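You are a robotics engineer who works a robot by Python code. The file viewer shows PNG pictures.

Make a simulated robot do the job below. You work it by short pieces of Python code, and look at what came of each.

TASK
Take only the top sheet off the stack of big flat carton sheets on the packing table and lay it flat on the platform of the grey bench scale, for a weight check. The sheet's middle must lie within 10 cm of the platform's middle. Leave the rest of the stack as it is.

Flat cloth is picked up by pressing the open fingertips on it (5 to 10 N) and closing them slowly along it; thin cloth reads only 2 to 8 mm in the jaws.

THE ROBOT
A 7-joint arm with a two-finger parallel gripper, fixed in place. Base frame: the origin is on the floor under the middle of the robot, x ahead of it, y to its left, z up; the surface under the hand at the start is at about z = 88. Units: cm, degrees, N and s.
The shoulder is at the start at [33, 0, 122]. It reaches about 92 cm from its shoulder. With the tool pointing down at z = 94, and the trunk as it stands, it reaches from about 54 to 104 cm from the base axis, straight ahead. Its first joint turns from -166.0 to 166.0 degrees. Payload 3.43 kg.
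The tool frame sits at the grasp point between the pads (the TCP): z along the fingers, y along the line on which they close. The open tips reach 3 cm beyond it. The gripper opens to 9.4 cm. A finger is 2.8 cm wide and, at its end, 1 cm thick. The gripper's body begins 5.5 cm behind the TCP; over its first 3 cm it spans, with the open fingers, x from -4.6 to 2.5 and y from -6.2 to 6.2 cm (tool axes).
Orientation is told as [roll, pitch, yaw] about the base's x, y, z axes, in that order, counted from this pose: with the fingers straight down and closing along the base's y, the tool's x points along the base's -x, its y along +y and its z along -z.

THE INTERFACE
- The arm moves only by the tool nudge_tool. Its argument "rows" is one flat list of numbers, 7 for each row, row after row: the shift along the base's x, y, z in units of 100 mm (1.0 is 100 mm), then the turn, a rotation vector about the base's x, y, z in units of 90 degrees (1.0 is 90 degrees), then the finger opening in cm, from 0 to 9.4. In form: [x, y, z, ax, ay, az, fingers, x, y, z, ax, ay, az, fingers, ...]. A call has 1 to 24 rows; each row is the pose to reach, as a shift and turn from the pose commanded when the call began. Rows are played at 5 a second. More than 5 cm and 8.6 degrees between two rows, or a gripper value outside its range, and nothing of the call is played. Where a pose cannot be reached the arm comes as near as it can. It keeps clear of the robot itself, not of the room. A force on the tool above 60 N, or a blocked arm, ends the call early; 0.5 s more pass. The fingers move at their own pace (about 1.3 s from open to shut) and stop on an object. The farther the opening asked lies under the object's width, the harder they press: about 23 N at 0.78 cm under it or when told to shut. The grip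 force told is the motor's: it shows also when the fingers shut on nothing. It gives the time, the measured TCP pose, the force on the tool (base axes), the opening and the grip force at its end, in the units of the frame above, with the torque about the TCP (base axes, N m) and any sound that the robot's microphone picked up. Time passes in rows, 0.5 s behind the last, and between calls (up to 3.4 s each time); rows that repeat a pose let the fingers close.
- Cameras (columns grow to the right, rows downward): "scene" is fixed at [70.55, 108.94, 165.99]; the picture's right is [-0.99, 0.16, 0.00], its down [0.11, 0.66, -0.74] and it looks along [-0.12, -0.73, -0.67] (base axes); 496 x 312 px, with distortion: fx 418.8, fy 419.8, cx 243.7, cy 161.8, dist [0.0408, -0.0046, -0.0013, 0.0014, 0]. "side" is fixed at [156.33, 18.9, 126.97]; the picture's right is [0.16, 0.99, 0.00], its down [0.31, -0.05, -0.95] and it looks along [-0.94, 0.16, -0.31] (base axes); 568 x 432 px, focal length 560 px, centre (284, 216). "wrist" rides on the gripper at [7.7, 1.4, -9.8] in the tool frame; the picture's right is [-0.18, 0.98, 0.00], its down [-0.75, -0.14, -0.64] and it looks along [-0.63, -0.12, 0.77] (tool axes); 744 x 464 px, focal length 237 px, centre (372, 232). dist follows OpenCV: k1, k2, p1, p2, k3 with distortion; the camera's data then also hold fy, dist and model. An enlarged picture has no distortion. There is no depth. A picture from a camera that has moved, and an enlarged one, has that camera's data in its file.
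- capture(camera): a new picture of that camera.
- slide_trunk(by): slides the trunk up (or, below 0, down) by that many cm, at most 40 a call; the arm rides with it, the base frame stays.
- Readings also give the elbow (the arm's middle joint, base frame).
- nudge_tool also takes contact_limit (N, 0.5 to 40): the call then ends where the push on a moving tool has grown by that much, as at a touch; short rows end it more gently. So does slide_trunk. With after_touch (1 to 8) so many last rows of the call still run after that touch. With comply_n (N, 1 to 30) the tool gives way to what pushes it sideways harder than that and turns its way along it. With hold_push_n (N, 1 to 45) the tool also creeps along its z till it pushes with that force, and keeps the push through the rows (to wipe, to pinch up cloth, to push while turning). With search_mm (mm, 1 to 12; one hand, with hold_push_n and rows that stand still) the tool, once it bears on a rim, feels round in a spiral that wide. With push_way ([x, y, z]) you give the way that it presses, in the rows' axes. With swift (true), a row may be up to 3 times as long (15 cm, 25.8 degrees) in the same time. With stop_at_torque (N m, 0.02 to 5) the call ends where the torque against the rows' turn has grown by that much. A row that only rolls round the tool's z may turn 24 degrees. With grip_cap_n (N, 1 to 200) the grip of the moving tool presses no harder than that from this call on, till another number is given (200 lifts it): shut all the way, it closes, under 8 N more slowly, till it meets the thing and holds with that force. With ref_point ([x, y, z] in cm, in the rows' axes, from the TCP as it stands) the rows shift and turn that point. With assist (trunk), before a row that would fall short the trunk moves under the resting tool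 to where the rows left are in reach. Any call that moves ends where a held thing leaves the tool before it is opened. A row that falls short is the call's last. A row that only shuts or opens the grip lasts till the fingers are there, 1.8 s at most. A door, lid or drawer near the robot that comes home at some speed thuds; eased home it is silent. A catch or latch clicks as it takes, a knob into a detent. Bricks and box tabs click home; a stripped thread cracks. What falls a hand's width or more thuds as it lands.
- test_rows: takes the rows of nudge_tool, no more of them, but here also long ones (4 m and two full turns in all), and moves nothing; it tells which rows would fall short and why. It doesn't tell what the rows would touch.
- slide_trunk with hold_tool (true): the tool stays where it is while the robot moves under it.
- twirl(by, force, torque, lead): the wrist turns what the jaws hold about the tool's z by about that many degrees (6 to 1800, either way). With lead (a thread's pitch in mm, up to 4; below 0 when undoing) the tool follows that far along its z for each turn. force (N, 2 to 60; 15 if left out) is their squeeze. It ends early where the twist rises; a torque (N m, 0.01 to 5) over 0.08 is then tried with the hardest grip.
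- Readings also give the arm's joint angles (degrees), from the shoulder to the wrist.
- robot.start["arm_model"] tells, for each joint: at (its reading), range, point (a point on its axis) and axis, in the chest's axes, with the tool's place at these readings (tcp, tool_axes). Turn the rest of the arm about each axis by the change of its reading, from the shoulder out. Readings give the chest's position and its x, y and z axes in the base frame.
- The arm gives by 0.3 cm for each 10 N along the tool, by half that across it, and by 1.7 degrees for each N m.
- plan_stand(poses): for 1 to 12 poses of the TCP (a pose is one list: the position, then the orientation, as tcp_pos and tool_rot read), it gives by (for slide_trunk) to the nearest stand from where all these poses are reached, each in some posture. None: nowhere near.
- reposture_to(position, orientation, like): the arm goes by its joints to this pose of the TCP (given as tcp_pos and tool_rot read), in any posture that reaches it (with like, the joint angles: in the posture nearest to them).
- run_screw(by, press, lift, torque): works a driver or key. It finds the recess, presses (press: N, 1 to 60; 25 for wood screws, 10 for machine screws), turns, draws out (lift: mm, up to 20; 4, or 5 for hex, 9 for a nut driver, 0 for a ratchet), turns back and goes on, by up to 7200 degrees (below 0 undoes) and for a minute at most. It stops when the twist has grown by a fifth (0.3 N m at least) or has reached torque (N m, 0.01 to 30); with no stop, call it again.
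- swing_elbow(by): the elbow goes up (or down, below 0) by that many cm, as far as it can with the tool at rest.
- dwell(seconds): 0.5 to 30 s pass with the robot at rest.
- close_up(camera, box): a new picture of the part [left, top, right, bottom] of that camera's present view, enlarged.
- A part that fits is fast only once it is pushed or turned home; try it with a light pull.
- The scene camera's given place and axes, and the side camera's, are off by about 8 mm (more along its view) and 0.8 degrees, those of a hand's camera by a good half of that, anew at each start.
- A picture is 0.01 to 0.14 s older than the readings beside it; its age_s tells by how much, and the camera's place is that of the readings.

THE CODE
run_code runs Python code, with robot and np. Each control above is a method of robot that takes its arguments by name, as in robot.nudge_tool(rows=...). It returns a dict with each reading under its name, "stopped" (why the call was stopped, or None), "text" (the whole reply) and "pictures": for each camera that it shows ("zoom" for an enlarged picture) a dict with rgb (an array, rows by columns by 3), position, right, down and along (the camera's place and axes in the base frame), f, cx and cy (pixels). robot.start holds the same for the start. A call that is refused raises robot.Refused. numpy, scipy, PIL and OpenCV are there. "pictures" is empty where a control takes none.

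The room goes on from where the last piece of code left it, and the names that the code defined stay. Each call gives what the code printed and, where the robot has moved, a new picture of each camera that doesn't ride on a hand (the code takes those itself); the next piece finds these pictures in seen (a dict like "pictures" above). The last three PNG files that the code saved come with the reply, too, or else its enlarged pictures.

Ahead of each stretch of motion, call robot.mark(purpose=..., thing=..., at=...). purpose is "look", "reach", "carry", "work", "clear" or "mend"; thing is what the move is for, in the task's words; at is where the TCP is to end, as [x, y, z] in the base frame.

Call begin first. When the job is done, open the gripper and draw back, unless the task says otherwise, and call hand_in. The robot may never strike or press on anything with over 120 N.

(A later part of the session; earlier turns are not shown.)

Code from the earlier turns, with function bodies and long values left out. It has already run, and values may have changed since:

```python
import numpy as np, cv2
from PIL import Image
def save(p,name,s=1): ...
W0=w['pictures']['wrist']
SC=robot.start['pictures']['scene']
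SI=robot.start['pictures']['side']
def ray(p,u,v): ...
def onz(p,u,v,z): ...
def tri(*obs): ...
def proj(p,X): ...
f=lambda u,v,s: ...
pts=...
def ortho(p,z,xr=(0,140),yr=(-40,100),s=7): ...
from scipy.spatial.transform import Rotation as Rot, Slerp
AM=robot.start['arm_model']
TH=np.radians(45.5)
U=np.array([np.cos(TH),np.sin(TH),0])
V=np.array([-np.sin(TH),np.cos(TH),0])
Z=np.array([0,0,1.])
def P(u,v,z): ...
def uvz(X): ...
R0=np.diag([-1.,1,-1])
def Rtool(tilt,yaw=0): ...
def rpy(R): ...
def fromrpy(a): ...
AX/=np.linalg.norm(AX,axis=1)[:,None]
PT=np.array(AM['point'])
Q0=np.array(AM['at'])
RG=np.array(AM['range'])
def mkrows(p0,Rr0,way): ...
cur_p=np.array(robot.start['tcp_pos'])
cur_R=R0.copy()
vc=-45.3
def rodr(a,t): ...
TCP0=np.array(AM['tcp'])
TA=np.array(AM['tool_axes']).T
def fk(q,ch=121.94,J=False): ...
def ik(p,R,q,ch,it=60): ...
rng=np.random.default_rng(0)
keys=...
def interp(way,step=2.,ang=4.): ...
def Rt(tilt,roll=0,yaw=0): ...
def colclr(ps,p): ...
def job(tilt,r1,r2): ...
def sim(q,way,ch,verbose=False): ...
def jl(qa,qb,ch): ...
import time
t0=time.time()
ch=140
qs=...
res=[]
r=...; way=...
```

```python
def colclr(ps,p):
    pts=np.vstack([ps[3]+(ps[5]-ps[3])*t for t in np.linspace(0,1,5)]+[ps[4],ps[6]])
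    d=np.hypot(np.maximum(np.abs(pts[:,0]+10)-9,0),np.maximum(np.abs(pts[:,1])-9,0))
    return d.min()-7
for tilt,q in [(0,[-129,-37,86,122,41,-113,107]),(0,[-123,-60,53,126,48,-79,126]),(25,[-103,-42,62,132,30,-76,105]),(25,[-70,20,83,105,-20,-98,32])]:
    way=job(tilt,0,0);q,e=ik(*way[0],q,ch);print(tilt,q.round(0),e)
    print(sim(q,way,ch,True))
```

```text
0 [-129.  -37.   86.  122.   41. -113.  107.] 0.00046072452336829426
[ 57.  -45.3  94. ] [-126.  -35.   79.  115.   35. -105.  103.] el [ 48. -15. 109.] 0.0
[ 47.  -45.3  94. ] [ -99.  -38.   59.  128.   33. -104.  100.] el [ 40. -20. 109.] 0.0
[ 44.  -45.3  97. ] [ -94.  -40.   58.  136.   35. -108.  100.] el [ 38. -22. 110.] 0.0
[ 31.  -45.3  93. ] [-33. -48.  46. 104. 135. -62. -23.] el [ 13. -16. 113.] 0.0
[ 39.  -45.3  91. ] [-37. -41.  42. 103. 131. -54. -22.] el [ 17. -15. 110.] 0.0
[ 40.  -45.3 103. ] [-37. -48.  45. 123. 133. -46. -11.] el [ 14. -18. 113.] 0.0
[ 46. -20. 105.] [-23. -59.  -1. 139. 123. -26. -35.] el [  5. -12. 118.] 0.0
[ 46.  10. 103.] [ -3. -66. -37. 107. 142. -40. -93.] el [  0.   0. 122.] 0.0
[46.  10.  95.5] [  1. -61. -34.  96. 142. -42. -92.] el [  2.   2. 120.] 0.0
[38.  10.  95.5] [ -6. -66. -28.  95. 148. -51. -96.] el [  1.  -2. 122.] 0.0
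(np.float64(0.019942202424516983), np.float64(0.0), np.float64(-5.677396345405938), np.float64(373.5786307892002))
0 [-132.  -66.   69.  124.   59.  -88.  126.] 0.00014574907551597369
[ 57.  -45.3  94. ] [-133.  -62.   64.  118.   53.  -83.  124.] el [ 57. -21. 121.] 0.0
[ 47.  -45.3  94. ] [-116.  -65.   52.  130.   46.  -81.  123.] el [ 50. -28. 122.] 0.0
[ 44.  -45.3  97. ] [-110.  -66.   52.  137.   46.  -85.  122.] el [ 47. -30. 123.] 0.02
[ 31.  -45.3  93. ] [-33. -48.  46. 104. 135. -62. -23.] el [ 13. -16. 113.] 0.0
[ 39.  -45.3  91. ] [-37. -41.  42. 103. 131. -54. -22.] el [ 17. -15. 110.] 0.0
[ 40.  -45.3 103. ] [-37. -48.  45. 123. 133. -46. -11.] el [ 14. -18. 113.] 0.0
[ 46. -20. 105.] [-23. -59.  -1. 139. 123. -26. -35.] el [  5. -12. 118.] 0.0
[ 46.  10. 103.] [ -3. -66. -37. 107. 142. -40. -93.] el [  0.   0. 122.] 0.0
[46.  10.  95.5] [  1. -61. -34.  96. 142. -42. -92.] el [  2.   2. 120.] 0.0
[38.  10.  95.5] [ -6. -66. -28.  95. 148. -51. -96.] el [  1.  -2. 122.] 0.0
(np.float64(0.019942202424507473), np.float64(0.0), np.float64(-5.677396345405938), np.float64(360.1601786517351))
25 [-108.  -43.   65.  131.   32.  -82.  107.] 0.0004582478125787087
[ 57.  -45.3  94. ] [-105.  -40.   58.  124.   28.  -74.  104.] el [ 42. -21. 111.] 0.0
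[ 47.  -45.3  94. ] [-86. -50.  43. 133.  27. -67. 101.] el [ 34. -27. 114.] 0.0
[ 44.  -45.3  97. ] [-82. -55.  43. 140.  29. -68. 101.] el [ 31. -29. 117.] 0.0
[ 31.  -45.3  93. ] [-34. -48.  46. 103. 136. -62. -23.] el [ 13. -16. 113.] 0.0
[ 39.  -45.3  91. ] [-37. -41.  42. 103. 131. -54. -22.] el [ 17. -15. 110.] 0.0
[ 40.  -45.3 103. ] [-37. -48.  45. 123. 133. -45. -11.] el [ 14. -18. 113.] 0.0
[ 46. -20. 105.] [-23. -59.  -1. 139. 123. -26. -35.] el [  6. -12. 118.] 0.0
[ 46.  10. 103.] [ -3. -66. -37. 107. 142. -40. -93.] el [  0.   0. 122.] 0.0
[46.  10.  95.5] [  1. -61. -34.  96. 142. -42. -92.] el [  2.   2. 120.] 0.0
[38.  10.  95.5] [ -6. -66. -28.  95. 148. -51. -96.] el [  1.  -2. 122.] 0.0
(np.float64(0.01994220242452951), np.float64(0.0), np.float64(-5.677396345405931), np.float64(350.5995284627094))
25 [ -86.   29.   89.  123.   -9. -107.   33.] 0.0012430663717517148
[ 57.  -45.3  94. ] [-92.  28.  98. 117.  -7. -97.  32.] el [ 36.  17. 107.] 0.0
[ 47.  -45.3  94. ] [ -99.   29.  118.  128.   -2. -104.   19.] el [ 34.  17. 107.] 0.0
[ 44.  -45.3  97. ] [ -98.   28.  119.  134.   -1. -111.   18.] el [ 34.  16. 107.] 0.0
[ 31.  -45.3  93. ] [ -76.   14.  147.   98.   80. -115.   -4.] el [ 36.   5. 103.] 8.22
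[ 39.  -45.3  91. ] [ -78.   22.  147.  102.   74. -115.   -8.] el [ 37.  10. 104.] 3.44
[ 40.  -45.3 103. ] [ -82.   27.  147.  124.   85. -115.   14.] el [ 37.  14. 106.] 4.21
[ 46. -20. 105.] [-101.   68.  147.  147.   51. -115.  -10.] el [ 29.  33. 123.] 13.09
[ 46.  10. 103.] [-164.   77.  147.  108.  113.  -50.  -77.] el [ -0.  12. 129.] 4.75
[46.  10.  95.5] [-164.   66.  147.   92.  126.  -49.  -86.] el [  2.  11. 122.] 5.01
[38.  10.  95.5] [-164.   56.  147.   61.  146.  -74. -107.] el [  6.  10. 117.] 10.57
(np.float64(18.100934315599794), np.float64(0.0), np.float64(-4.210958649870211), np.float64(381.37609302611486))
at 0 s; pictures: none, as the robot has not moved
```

```python
ch=140.9
qs=Q0.copy()
for c in np.linspace(121.94,ch,10): qs,e=ik(cur_p,cur_R,qs,c)
qa,e=ik(P(57,vc,101),Rt(0),[-130,-52,70,122,50,-95,118],ch);print(qs,qa,e)
def show(qa,qb,n=11):
    for t in np.linspace(0,1,n):
        p,R,ps=fk(qa+(qb-qa)*t,ch);print(round(t,1),uvz(p),'tip',uvz(p+3*R[:,2]),'z',uvz(R[:,2]),'y',uvz(R[:,1]),'el',ps[3].round(0))
show(qs,qa)
qd,e=ik(P(47,vc,94.3),Rt(0),qa,ch)
qd,e=ik(P(46.5,vc,96.5),Rt(0),qd,ch)
qg,e=ik(P(30,vc,92),Rt(90),[-60,-55,40,92,-15,55,130],ch);print(qd,qg,e)
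show(qd,qg)
way=[fk(qd+(qg-qd)*t,ch)[:2] for t in np.linspace(0,1,9)]+job(0,0,0)[5:]
print(sim(qd,way,ch,True))
```

```text
[-135.06   69.32   84.83  120.19  -74.25 -104.52   17.84] [-129.75  -54.82   75.36  124.     53.12  -98.69  120.02] 0.0013379841480784592
0.0 [ 54.3  -6.2 114.9] tip [ 54.3  -6.2 111.9] z [ 0.  0. -1.] y [0.71 0.7  0.  ] el [ 11.  27. 128.]
0.1 [ 57.13  -8.84 110.58] tip [ 57.48  -8.92 107.6 ] z [ 0.12 -0.03 -0.99] y [0.79 0.61 0.08] el [ 14.  25. 121.]
0.2 [ 59.71 -12.08 106.98] tip [ 60.37 -12.21 104.06] z [ 0.22 -0.04 -0.97] y [0.83 0.54 0.16] el [ 17.  22. 115.]
0.3 [ 61.87 -15.71 104.09] tip [ 62.76 -15.85 101.23] z [ 0.3  -0.05 -0.95] y [0.84 0.48 0.24] el [ 22.  17. 110.]
0.4 [ 63.46 -19.58 101.84] tip [ 64.5  -19.7   99.03] z [ 0.35 -0.04 -0.94] y [0.85 0.43 0.3 ] el [ 27.  12. 106.]
0.5 [ 64.36 -23.62 100.16] tip [ 65.46 -23.68  97.37] z [ 0.37 -0.02 -0.93] y [0.86 0.39 0.33] el [ 32.   6. 104.]
0.6 [ 64.48 -27.8   99.03] tip [ 65.54 -27.8   96.22] z [ 0.35 -0.   -0.94] y [0.88 0.34 0.33] el [ 38.   1. 104.]
0.7 [ 63.78 -32.1   98.44] tip [ 64.7  -32.05  95.59] z [ 0.31  0.01 -0.95] y [0.91 0.28 0.3 ] el [ 43.  -5. 105.]
0.8 [ 62.26 -36.51  98.49] tip [ 62.95 -36.45  95.57] z [ 0.23  0.02 -0.97] y [0.95 0.22 0.23] el [ 47. -11. 108.]
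0.9 [ 59.97 -40.95  99.3 ] tip [ 60.34 -40.91  96.32] z [ 0.12  0.01 -0.99] y [0.98 0.12 0.13] el [ 52. -16. 113.]
1.0 [ 57.  -45.3 101. ] tip [ 57.  -45.3  98. ] z [ 0.  0. -1.] y [ 1. -0.  0.] el [ 55. -21. 119.]
[-108.07  -54.06   56.95  132.34   42.86  -93.95  114.19] [-46.03 -52.03  26.18  86.24 -17.73  59.77 120.26] 0.0003284717487213432
0.0 [ 46.5 -45.3  96.5] tip [ 46.5 -45.3  93.5] z [ 0. -0. -1.] y [1. 0. 0.] el [ 45. -26. 117.]
0.1 [ 47.85 -48.43  94.21] tip [ 48.43 -48.47  91.27] z [ 0.19 -0.01 -0.98] y [ 0.97 -0.13  0.19] el [ 42. -27. 117.]
0.2 [ 48.35 -51.93  92.67] tip [ 49.47 -52.13  89.89] z [ 0.37 -0.07 -0.93] y [ 0.9  -0.22  0.38] el [ 39. -28. 117.]
0.3 [ 47.89 -55.22  91.78] tip [ 49.47 -55.64  89.26] z [ 0.53 -0.14 -0.84] y [ 0.8  -0.26  0.54] el [ 36. -28. 117.]
0.4 [ 46.55 -57.78  91.41] tip [ 48.51 -58.41  89.22] z [ 0.65 -0.21 -0.73] y [ 0.68 -0.25  0.69] el [ 32. -28. 117.]
0.5 [ 44.49 -59.2   91.36] tip [ 46.76 -59.96  89.56] z [ 0.76 -0.26 -0.6 ] y [ 0.56 -0.21  0.8 ] el [ 29. -28. 116.]
0.6 [ 41.96 -59.2   91.48] tip [ 44.47 -60.02  90.05] z [ 0.84 -0.27 -0.47] y [ 0.45 -0.15  0.88] el [ 26. -27. 116.]
0.7 [ 39.14 -57.72  91.61] tip [ 41.85 -58.46  90.56] z [ 0.9  -0.25 -0.35] y [ 0.34 -0.08  0.94] el [ 23. -26. 116.]
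0.8 [ 36.17 -54.78  91.7 ] tip [ 39.03 -55.35  91.01] z [ 0.95 -0.19 -0.23] y [ 0.23 -0.03  0.97] el [ 20. -24. 116.]
0.9 [ 33.11 -50.56  91.79] tip [ 36.08 -50.87  91.45] z [ 0.99 -0.11 -0.11] y [0.12 0.   0.99] el [ 18. -23. 116.]
1.0 [ 30.  -45.3  92. ] tip [ 33.  -45.3  92. ] z [ 1. -0. -0.] y [ 0. -0.  1.] el [ 15. -21. 115.]
[ 48.06 -49.3   93.76] [-98. -51.  54. 126.  35. -77. 112.] el [ 40. -27. 116.] 0.0
[ 48.24 -53.64  92.15] [-88. -48.  51. 121.  28. -60. 108.] el [ 35. -26. 114.] 0.0
[ 46.96 -57.24  91.46] [-78. -46.  48. 116.  26. -42. 103.] el [ 31. -25. 113.] 0.0
[ 44.49 -59.2   91.36] [-71. -48.  45. 112.  27. -24.  97.] el [ 27. -25. 114.] 0.0
[ 41.27 -58.97  91.51] [-69. -53.  39. 109.  32.  -3.  92.] el [ 25. -27. 116.] 0.0
[ 37.66 -56.42  91.66] [-70. -59.  31. 105.  33.  19.  89.] el [ 24. -29. 119.] 0.0
[ 33.88 -51.72  91.76] [-71. -63.  22. 100.  30.  39.  89.] el [ 24. -30. 121.] 0.0
[ 30.  -45.3  92. ] [-71. -65.  12.  95.  24.  57.  88.] el [ 23. -31. 122.] 0.0
[ 39.  -45.3  91. ] [-74. -57.  18.  97.  26.  46.  87.] el [ 26. -28. 118.] 0.0
[ 40.  -45.3 103. ] [-69. -66.  21. 118.  25.  39.  88.] el [ 23. -31. 123.] 0.0
[ 46. -20. 105.] [-42. -56. -18. 131.  15.  20.  61.] el [ 11. -18. 117.] 0.0
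[ 46.  10. 103.] [-13. -55. -62. 100.  10.  38.  35.] el [  4.  -3. 118.] 0.0
[46.  10.  95.5] [-10. -51. -60.  90.  14.  40.  37.] el [  5.  -1. 116.] 0.0
[38.  10.  95.5] [-18. -55. -57.  89.  13.  49.  38.] el [  4.  -6. 118.] 0.0
(np.float64(0.0010022178563096383), np.float64(0.21332432133333157), np.float64(-4.325509420944439), np.float64(287.78658563703794))
at 0 s; pictures: none, as the robot has not moved
```

```python
L=lambda a:[float(x) for x in a]
vc=-45.1
robot.mark(purpose='reach',thing='top carton sheet',at=L(P(56,vc,94.4)))
r=robot.slide_trunk(by=19,hold_tool=True);print(r['text'])
cur_p=np.array(r['tcp_pos']);cur_R=fromrpy(r['tool_rot']);qn=np.array(r['joint angles']);ch=r['chest position'][2]
print(fk(qn,ch)[0])
way=[(p,R,3) for p,R in job(0,0,0)]
print(robot.test_rows(rows=mkrows(cur_p,cur_R,way))['text'])
```

```text
t: 3.4
tcp_pos: [42.5, 34.38, 114.87]
tool_rot: [0.0, 0.1, 0.0]
contact_force: [0.7, -0.3, -0.5]
ft_torque: [0.02, 0.02, 0.03]
finger_gap: 9.41
gripper_force: 0.1
joint angles: [-134.9, 69.3, 84.6, 120.2, -74.4, -104.7, 17.7]
elbow: [11.07, 27.32, 128.29]
trunk travel left (down, up): [-60.5, 0.5]
chest position: [33.02, 0.03, 140.71]
chest axes: [[1.0, 0.0, -0.0001], [0.0, 1.0, -0.0001], [0.0001, 0.0001, 1.0]]
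[ 42.55  34.35 114.84]
would fall short: row 5, 6, 7, 8, 9, 10, 11 (row 5: joint 3, 6 at its end (1 is at the shoulder); short by 2.5 cm and 17.0 degrees; another posture of the arm reaches the last pose; with assist the robot looks for a place from which the rows are in reach)
at 3 s; pictures: scene, side
```

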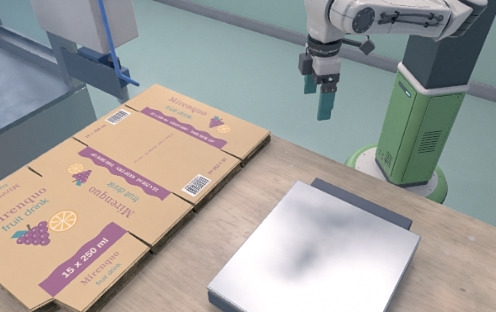

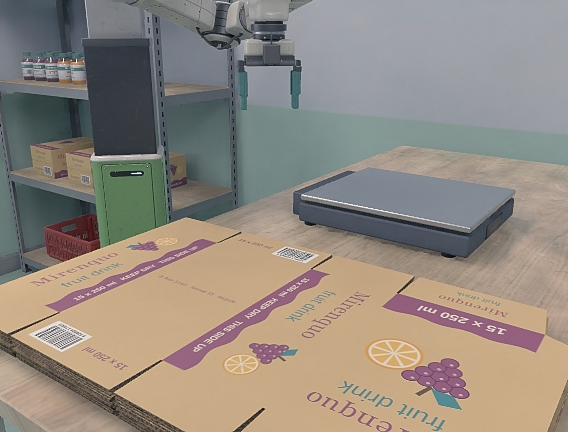

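```python
from scipy.interpolate import PchipInterpolator
def trans(yb,vb=0,u0=50,z0=94.3,n=14):
    s=np.linspace(0,1,n+1)[1:]
    # fingertip path
    k=[0,.12,.35,.65,.85,1]
    uu=PchipInterpolator(k,[u0,u0-.5,u0-6,36,33.5,33])(s)
    zz=PchipInterpolator(k,[z0-3,z0-.5,z0+1.5,z0+1.5,94,91.3])(s)
    ti=PchipInterpolator(k,[0,4,29,62,82,90])(s)
    out=[]
    for a,b,c in zip(uu,zz,ti):
        w=np.sin(np.pi*(c/90)**1.3)
        R=Rt(c,0,yb*w);out.append((P(a,vc+vb*w,b)-3*R[:,2],R))
    return out
def rest(yaw=0,zc=101): return [(P(39,vc,91.2),Rt(90)),(P(40,vc,zc),Rt(94)),(P(45,-20,zc),Rt(94,0,yaw/2)),(P(79-33*np.cos(np.radians(yaw)),10-33*np.sin(np.radians(yaw)),zc),Rt(94,0,yaw)),(P(79-33*np.cos(np.radians(yaw)),10-33*np.sin(np.radians(yaw)),95.3),Rt(90,0,yaw)),(P(79-42*np.cos(np.radians(yaw)),10-42*np.sin(np.radians(yaw)),95.3),Rt(90,0,yaw))]
for q in ([-130,-35,86,122,41,-113,107],[-130,-52,70,122,50,-95,118],[-132,-64,69,124,59,-88,126]):
    qa,e=ik(P(60,vc,102),Rt(0),q,ch);print(qa,e,np.round(jl(qn,qa,ch),1))
    for yb in (0,-10,-20,-30):
        way=[(P(60,vc,102),Rt(0)),(P(60,vc,94.3),Rt(0)),(P(50,vc,94.3),Rt(0))]+trans(yb)
        qq=qa.copy();mx=0
        for seg in interp(way):
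            for p,R in seg:
                q2,e=ik(p,R,qq,ch);mx=max(mx,np.abs(q2-qq).max());qq=q2
        print('  ',yb,qq.round(0),round(mx),[np.round(sim(qq,way[-1:]+rest(y),ch)[:3],1) for y in (0,10,20)])
```

```text
[-137.    -38.45   92.43  119.01   42.76 -113.76  108.83] 0.0037342323491094025 [49.9 41.3 96.2 49.6]
   0 [-32. -45.  47.  98. 134. -67. -25.] 15 [array([ 0. ,  0. , -5.6]), array([ 0. ,  0. , -5.2]), array([ 0. ,  6.3, -0. ])]
   -10 [-32. -45.  47.  98. 134. -67. -24.] 24 [array([ 0. ,  0. , -5.6]), array([ 0. ,  0. , -5.2]), array([ 0. ,  6.2, -0.2])]
   -20 [-30. -44.  47.  98. 132. -68. -23.] 38 [array([ 0. ,  0. , -5.6]), array([ 0. ,  0. , -5.3]), array([ 0. ,  5.7, -1. ])]
   -30 [-58. -58.  19.  90.   2.  57. 105.] 8 [array([ 0.,  2., -7.]), array([ 0. ,  5.6, -3.1]), array([0. , 8.6, 4.4])]
[-135.61  -55.14   80.21  120.6    55.15  -99.84  120.69] 0.006338635620763438 [50.  41.3 97.3 60.4]
   0 [-32. -45.  47.  98. 134. -67. -25.] 15 [array([ 0. ,  0. , -5.6]), array([ 0. ,  0. , -5.2]), array([ 0. ,  6.3, -0. ])]
   -10 [-32. -45.  47.  98. 134. -67. -24.] 24 [array([ 0. ,  0. , -5.6]), array([ 0. ,  0. , -5.2]), array([ 0. ,  6.2, -0.2])]
   -20 [-58. -58.  19.  89.   2.  57. 105.] 8 [array([ 0. ,  1.8, -7. ]), array([ 0. ,  5.5, -3.2]), array([0. , 8.8, 4.4])]
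   -30 [-50. -54.  23.  87. -10.  58. 114.] 8 [array([ 0.,  0., -7.]), array([ 0. ,  2.6, -4.5]), array([0. , 9.6, 2.3])]
[-137.18  -65.67   73.75  121.19   61.02  -89.72  126.46] 0.0015726080144468273 [50.8 41.3 97.6 69.5]
   0 [-32. -45.  47.  98. 134. -67. -25.] 15 [array([ 0. ,  0. , -5.6]), array([ 0. ,  0. , -5.2]), array([ 0. ,  6.3, -0. ])]
   -10 [-32. -45.  47.  98. 134. -67. -24.] 24 [array([ 0. ,  0. , -5.6]), array([ 0. ,  0. , -5.2]), array([ 0. ,  6.2, -0.2])]
   -20 [-55. -57.  21.  89.  -2.  57. 108.] 8 [array([ 0. ,  0.6, -7. ]), array([ 0. ,  4.5, -3.7]), array([ 0. , 10. ,  3.8])]
   -30 [-46. -51.  26.  85. -18.  60. 120.] 9 [array([ 0.,  0., -7.]), array([ 0. ,  0.9, -5.2]), array([0. , 8.4, 0.3])]
at 3 s; pictures: none, as the robot has not moved
```

```python
pa=P(60,vc,104)
qa,e=ik(pa,Rt(0),[-135,-54,80,121,55,-100,120],ch);print(qa,e,np.round(jl(qn,qa,ch),1))
robot.mark(purpose='reach',thing='top carton sheet',at=L(P(60,vc,94.4)))
r=robot.reposture_to(position=L(pa),orientation=L(rpy(Rt(0))),like=L(qa));print(r['text'])
def upd(r):
    global cur_p,cur_R,qn,ch
    cur_p=np.array(r['tcp_pos']);cur_R=fromrpy(r['tool_rot']);qn=np.array(r['joint angles']);ch=r['chest position'][2]
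    print('uvz',uvz(cur_p),'F',uvz(r['contact_force']),'T',uvz(r['ft_torque']),'toolz',uvz(cur_R[:,2]*100))
upd(r)
W1=robot.capture(camera='wrist')['pictures']['wrist'];save(W1,'w.png',2)
```

```text
[-136.06  -55.68   82.85  122.37   57.05 -102.42  121.46] 0.00023073636513457548 [50.  40.7 98.  59.5]
t: 9.1
tcp_pos: [74.18, 11.11, 103.96]
tool_rot: [0.1, 0.1, -44.6]
contact_force: [-0.2, 0.0, 0.0]
ft_torque: [-0.01, -0.02, 0.02]
finger_gap: 9.41
gripper_force: 0.1
joint angles: [-136.1, -56.2, 82.2, 122.0, 57.3, -101.4, 121.6]
elbow: [57.89, -18.47, 119.84]
trunk travel left (down, up): [-60.5, 0.5]
chest position: [33.01, 0.03, 140.99]
chest axes: [[1.0, 0.0, -0.0002], [0.0, 1.0, 0.0], [0.0002, 0.0, 1.0]]
uvz [ 59.92 -45.12 103.96] F [-0.14  0.14  0.  ] T [-0.02 -0.01  0.02] toolz [   0.17    0.17 -100.  ]
at 9 s; pictures: scene, side, w.png
```

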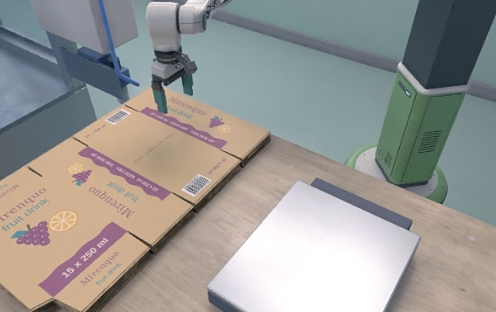

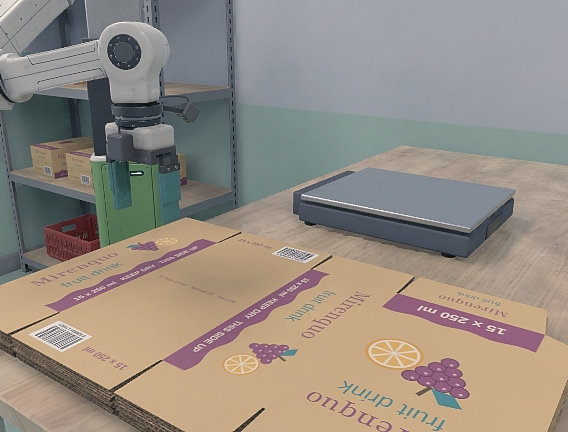

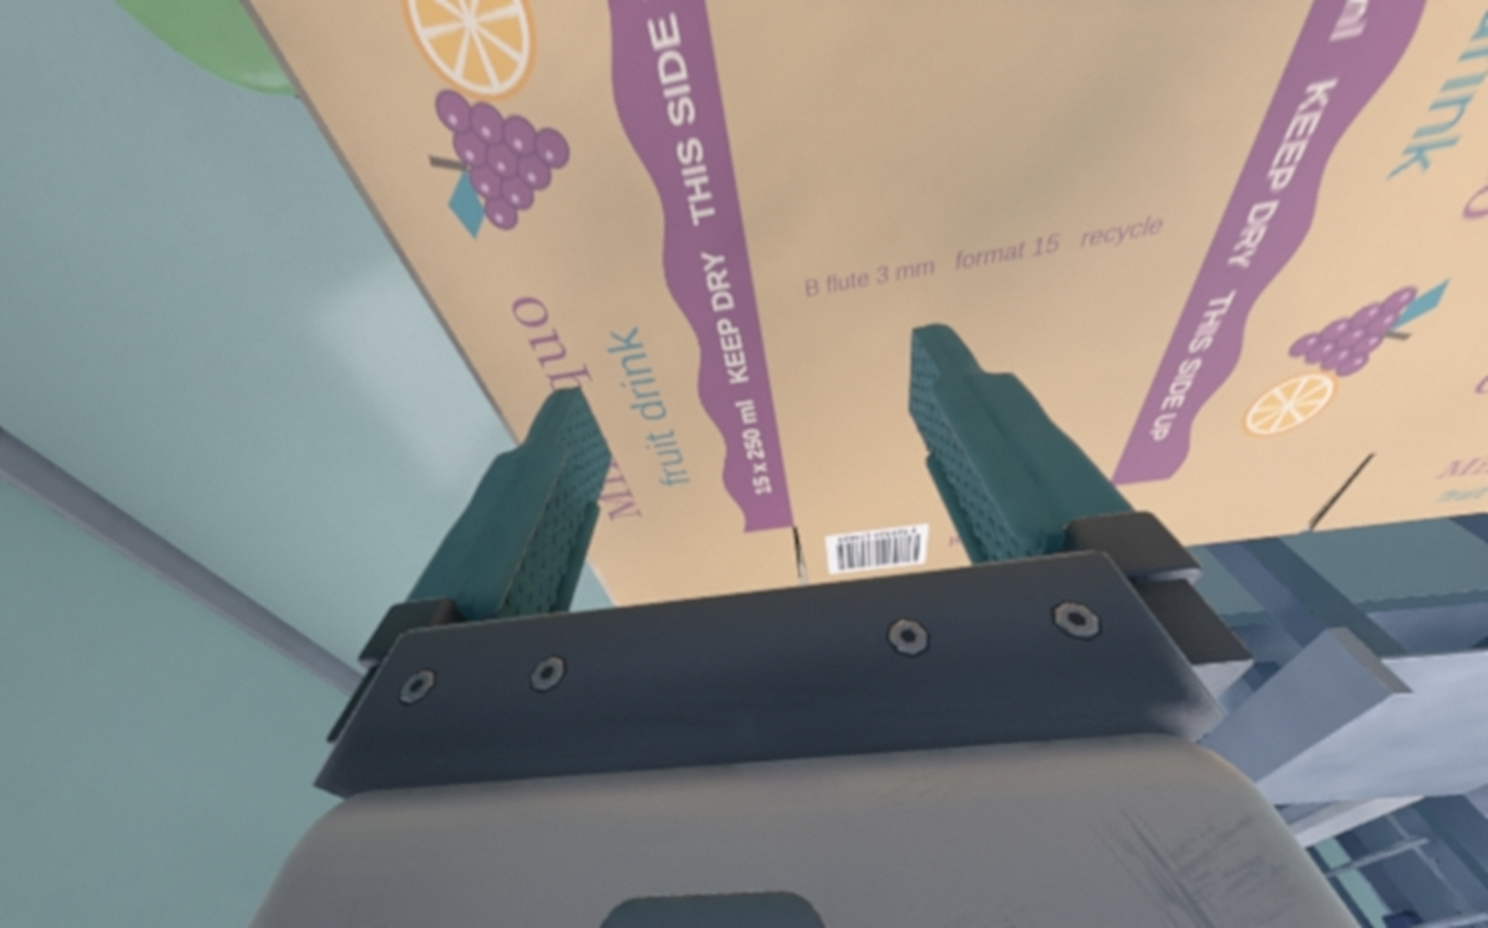

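```python
for uv in [(252,0),(518,445),(618,603),(794,527),(803,580),(1310,528),(1373,455),(706,0),(985,258)]: print(uv,uvz(onz(W1,*f(*uv,2),91.3)))
for uv in [(240,0),(512,445)]: print('table',uv,uvz(onz(W1,*f(*uv,2),88)))
print(uvz(tri((W1,*f(470,22,2)),(SI,*f(416,603,2.5)),(SC,*f(672,387,3)))[0]))
for yb in (0,-15,-22,-30):
  for y in (0,10,20):
    way=[(P(60,vc,94.3),Rt(0)),(P(50,vc,94.3),Rt(0))]+trans(yb)+rest(y)
    print(yb,y,robot.test_rows(rows=mkrows(cur_p,cur_R,[(p,R,3) for p,R in way]))['text'])
```

```text
(252, 0) [ 45.38 -32.55  91.3 ]
(518, 445) [ 45.01 -51.77  91.3 ]
(618, 603) [ 45.13 -68.25  91.3 ]
(794, 527) [ 60.28 -61.9   91.3 ]
(803, 580) [ 60.24 -67.97  91.3 ]
(1310, 528) [ 95.29 -68.57  91.3 ]
(1373, 455) [ 95.37 -62.01  91.3 ]
(706, 0) [ 60.48 -35.4   91.3 ]
(985, 258) [ 70.86 -45.84  91.3 ]
table (240, 0) [ 42.55 -31.75  88.  ]
table (512, 445) [ 42.18 -53.82  88.  ]
[ 52.41 -34.37  91.78]
0 0 would fall short: row 20, 21, 22 (row 20: the arm would meet the robot's body; short by 27.6 cm and 0.0 degrees; another posture of the arm reaches the last pose; with assist the robot looks for a place from which the rows are in reach)
0 10 every row is in reach
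0 20 every row is in reach
-15 0 would fall short: row 20, 21, 22 (row 20: the arm would meet the robot's body; short by 26.7 cm and 0.0 degrees; another posture of the arm reaches the last pose; with assist the robot looks for a place from which the rows are in reach)
-15 10 every row is in reach
-15 20 every row is in reach
-22 0 would fall short: row 20 (row 20: the arm would meet the robot's body; short by 17.1 cm and 0.0 degrees; another posture of the arm reaches the last pose; with assist the robot looks for a place from which the rows are in reach)
-22 10 every row is in reach
-22 20 every row is in reach
-30 0 would fall short: row 20 (row 20: the arm would meet the robot's body; short by 24.8 cm and 0.0 degrees; another posture of the arm reaches the last pose; with assist the robot looks for a place from which the rows are in reach)
-30 10 every row is in reach
-30 20 every row is in reach
at 9 s; pictures: scene, side
```

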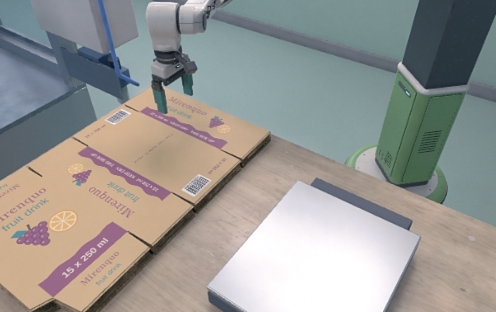

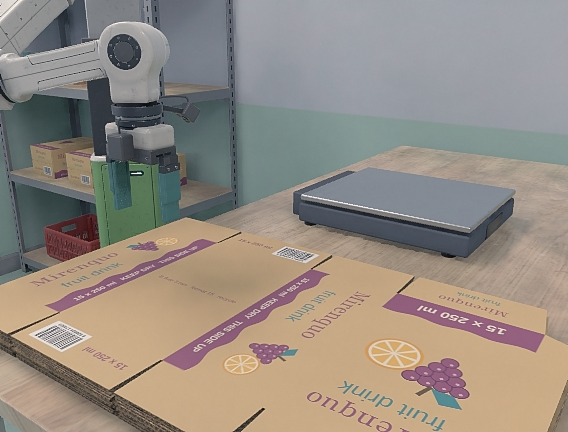

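```python
vc=-45.3
cmd_p=pa.copy();cmd_R=Rt(0)
def go(way,**kw):
    global cmd_p,cmd_R
    r=robot.nudge_tool(rows=mkrows(cmd_p,cmd_R,way),**kw);print(r['text']);upd(r)
    if r['stopped'] or 'hold_push_n' in kw: cmd_p,cmd_R=cur_p.copy(),cur_R.copy()
    else: cmd_p,cmd_R=np.array(way[-1][0]),way[-1][1]
    return r
robot.mark(purpose='reach',thing='top carton sheet',at=L(P(60,vc,94.4)))
r=go([(P(60,vc,z),Rt(0),3.5) for z in (103,101,98.7,96.8,95.7)])
r=go([(P(60,vc,z),Rt(0),3.5) for z in np.arange(95.55,93.3,-.15)],contact_limit=2)
```

```text
t: 10.5
tcp_pos: [74.46, 10.75, 95.55]
tool_rot: [0.0, -0.2, -44.5]
contact_force: [-0.7, 0.1, -0.2]
ft_torque: [-0.01, 0.04, -0.01]
finger_gap: 3.44
gripper_force: 0.1
joint angles: [-134.5, -51.1, 74.2, 113.1, 48.4, -93.0, 116.5]
elbow: [55.52, -17.67, 116.9]
joints allow a turn about the tool's z of: [90.0, -290.0]
trunk travel left (down, up): [-60.5, 0.5]
chest position: [33.0, 0.03, 140.99]
chest axes: [[1.0, 0.0, -0.0002], [0.0, 1.0, 0.0], [0.0002, 0.0, 1.0]]
uvz [ 59.86 -45.57  95.55] F [-0.42  0.57 -0.2 ] T [ 0.02  0.04 -0.01] toolz [   0.     -0.35 -100.  ]
t: 13.0
tcp_pos: [74.33, 10.94, 94.62]
tool_rot: [0.0, -0.2, -44.5]
contact_force: [-0.2, 0.2, 1.2]
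ft_torque: [-0.02, 0.0, 0.01]
finger_gap: 3.44
gripper_force: 0.0
joint angles: [-134.7, -51.0, 73.0, 111.8, 47.8, -91.3, 116.5]
elbow: [55.56, -17.54, 116.95]
joints allow a turn about the tool's z of: [90.0, -290.0]
trunk travel left (down, up): [-60.6, 0.4]
chest position: [32.99, -0.0, 141.16]
chest axes: [[1.0, 0.0, -0.0002], [0.0, 1.0, 0.0], [0.0002, 0.0, 1.0]]
stopped in row 10: the force on the tool changed by as much as was asked; the commanded pose now lies on the row's line, as far along as the tool got
uvz [ 59.9  -45.35  94.62] F [0.   0.28 1.2 ] T [-0.01  0.01  0.01] toolz [   0.     -0.35 -100.  ]
at 13 s; pictures: scene, side
```

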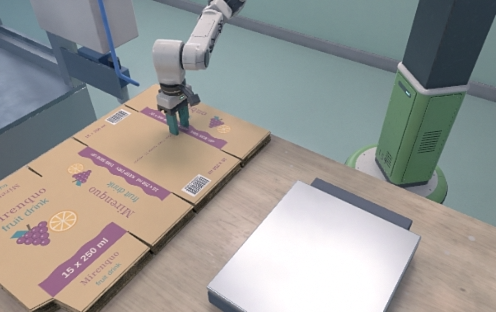

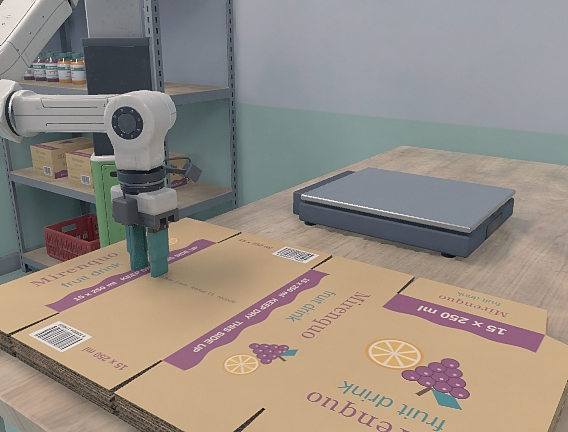

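```python
W2=robot.capture(camera='wrist')['pictures']['wrist']
robot.mark(purpose='work',thing='top carton sheet',at=L(P(50,vc,94.5)))
p0=cmd_p.copy()
r=go([(p0-U*d,cmd_R,3.5) for d in (0,0,.1,.4,.9,1.5,2.1,2.6,3.0)],hold_push_n=5)
z=robot.close_up(camera='scene',box=[180,100,300,200]); save(z['pictures']['zoom'],'a.png',2)
z=robot.close_up(camera='scene',box=[0,220,160,312]); save(z['pictures']['zoom'],'b.png',2)
W3=robot.capture(camera='wrist')['pictures']['wrist']
Image.fromarray(np.vstack([W2['rgb'],W3['rgb']]).astype(np.uint8)).save('w.png')
```

```text
t: 15.2
tcp_pos: [72.33, 9.03, 94.67]
tool_rot: [0.1, -0.2, -44.5]
contact_force: [1.9, 2.4, 4.6]
ft_torque: [0.03, 0.02, -0.05]
finger_gap: 3.45
gripper_force: 0.1
joint angles: [-128.8, -50.7, 69.3, 116.1, 46.1, -91.8, 116.2]
elbow: [52.87, -19.38, 116.43]
joints allow a turn about the tool's z of: [90.0, -300.0]
trunk travel left (down, up): [-60.6, 0.4]
chest position: [32.98, 0.01, 141.17]
chest axes: [[1.0, 0.0001, -0.0001], [-0.0001, 1.0, 0.0], [0.0001, 0.0, 1.0]]
uvz [ 57.14 -45.26  94.67] F [3.04 0.33 4.6 ] T [ 0.04 -0.01 -0.05] toolz [   0.17   -0.35 -100.  ]
at 15 s; pictures: scene, side, a.png, b.png, w.png
```

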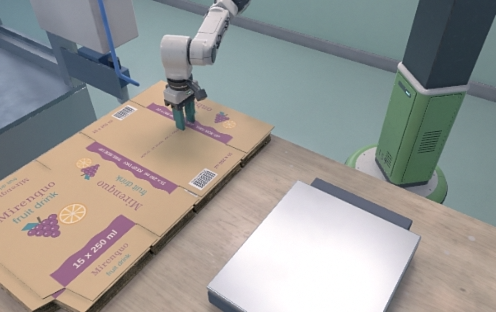

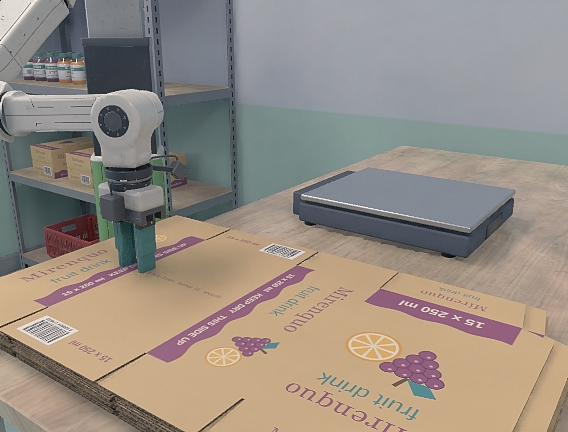

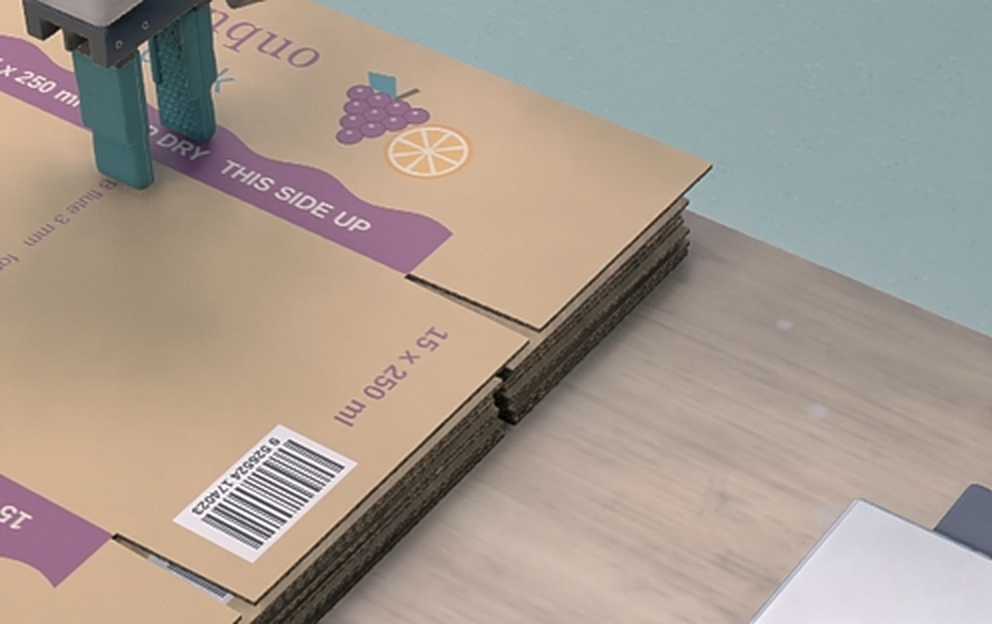

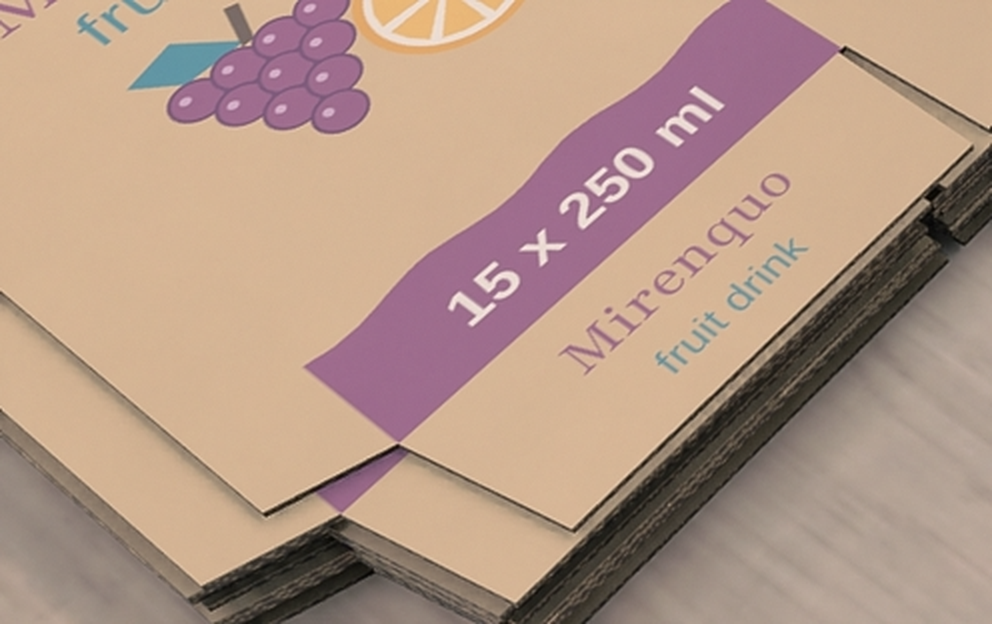

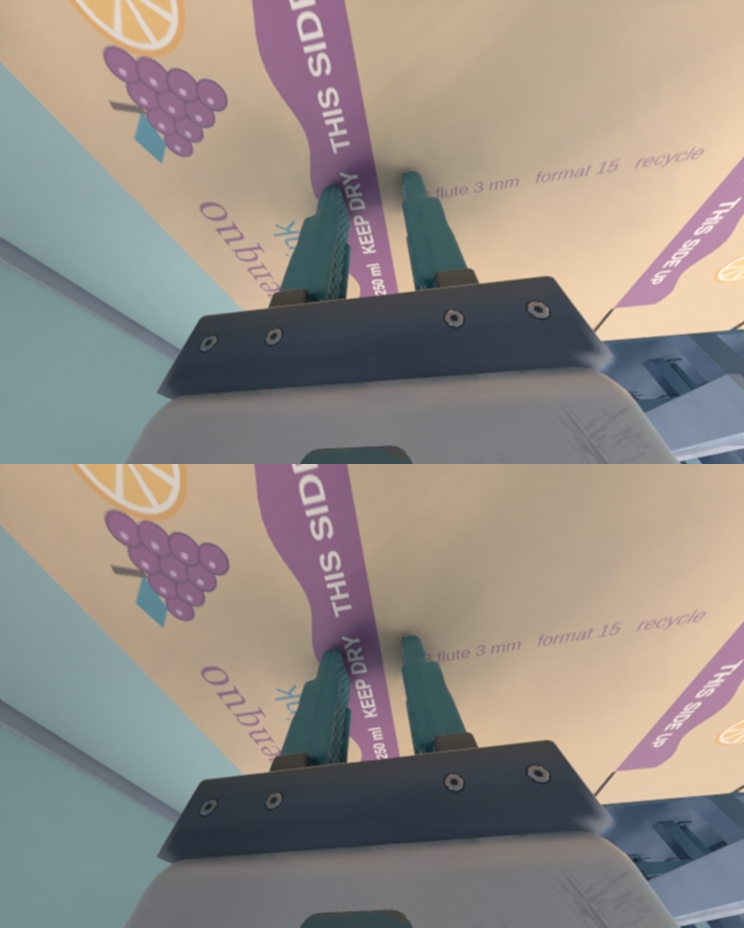

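```python
robot.mark(purpose='work',thing='top carton sheet',at=L(P(49.8,vc,94.6)))
p0=cmd_p.copy()
r=go([(p0-U*d,cmd_R,3.5) for d in (.2,.7,1.4,2.2,3.0,3.8,4.6,5.4,6.2,6.9,7.3)],hold_push_n=5)
z=robot.close_up(camera='scene',box=[180,90,310,200]); save(z['pictures']['zoom'],'a.png',2)
z=robot.close_up(camera='scene',box=[0,150,200,312]); save(z['pictures']['zoom'],'b.png',2)
W3=robot.capture(camera='wrist')['pictures']['wrist'];save(W3,'w.png',2)
```

```text
t: 17.8
tcp_pos: [67.37, 3.65, 94.53]
tool_rot: [0.1, -0.2, -44.5]
contact_force: [2.4, 1.7, 3.3]
ft_torque: [0.02, 0.02, -0.02]
finger_gap: 3.46
gripper_force: 0.0
joint angles: [-114.3, -52.0, 59.2, 125.9, 42.4, -91.9, 114.7]
elbow: [47.72, -24.08, 116.53]
joints allow a turn about the tool's z of: [100.0, -290.0]
trunk travel left (down, up): [-60.6, 0.4]
chest position: [32.98, -0.0, 141.16]
chest axes: [[1.0, 0.0, -0.0001], [0.0, 1.0, 0.0], [0.0001, 0.0, 1.0]]
uvz [ 49.82 -45.49  94.53] F [ 2.89 -0.52  3.3 ] T [ 0.03 -0.   -0.02] toolz [   0.17   -0.35 -100.  ]
at 18 s; pictures: scene, side, a.png, b.png, w.png
```

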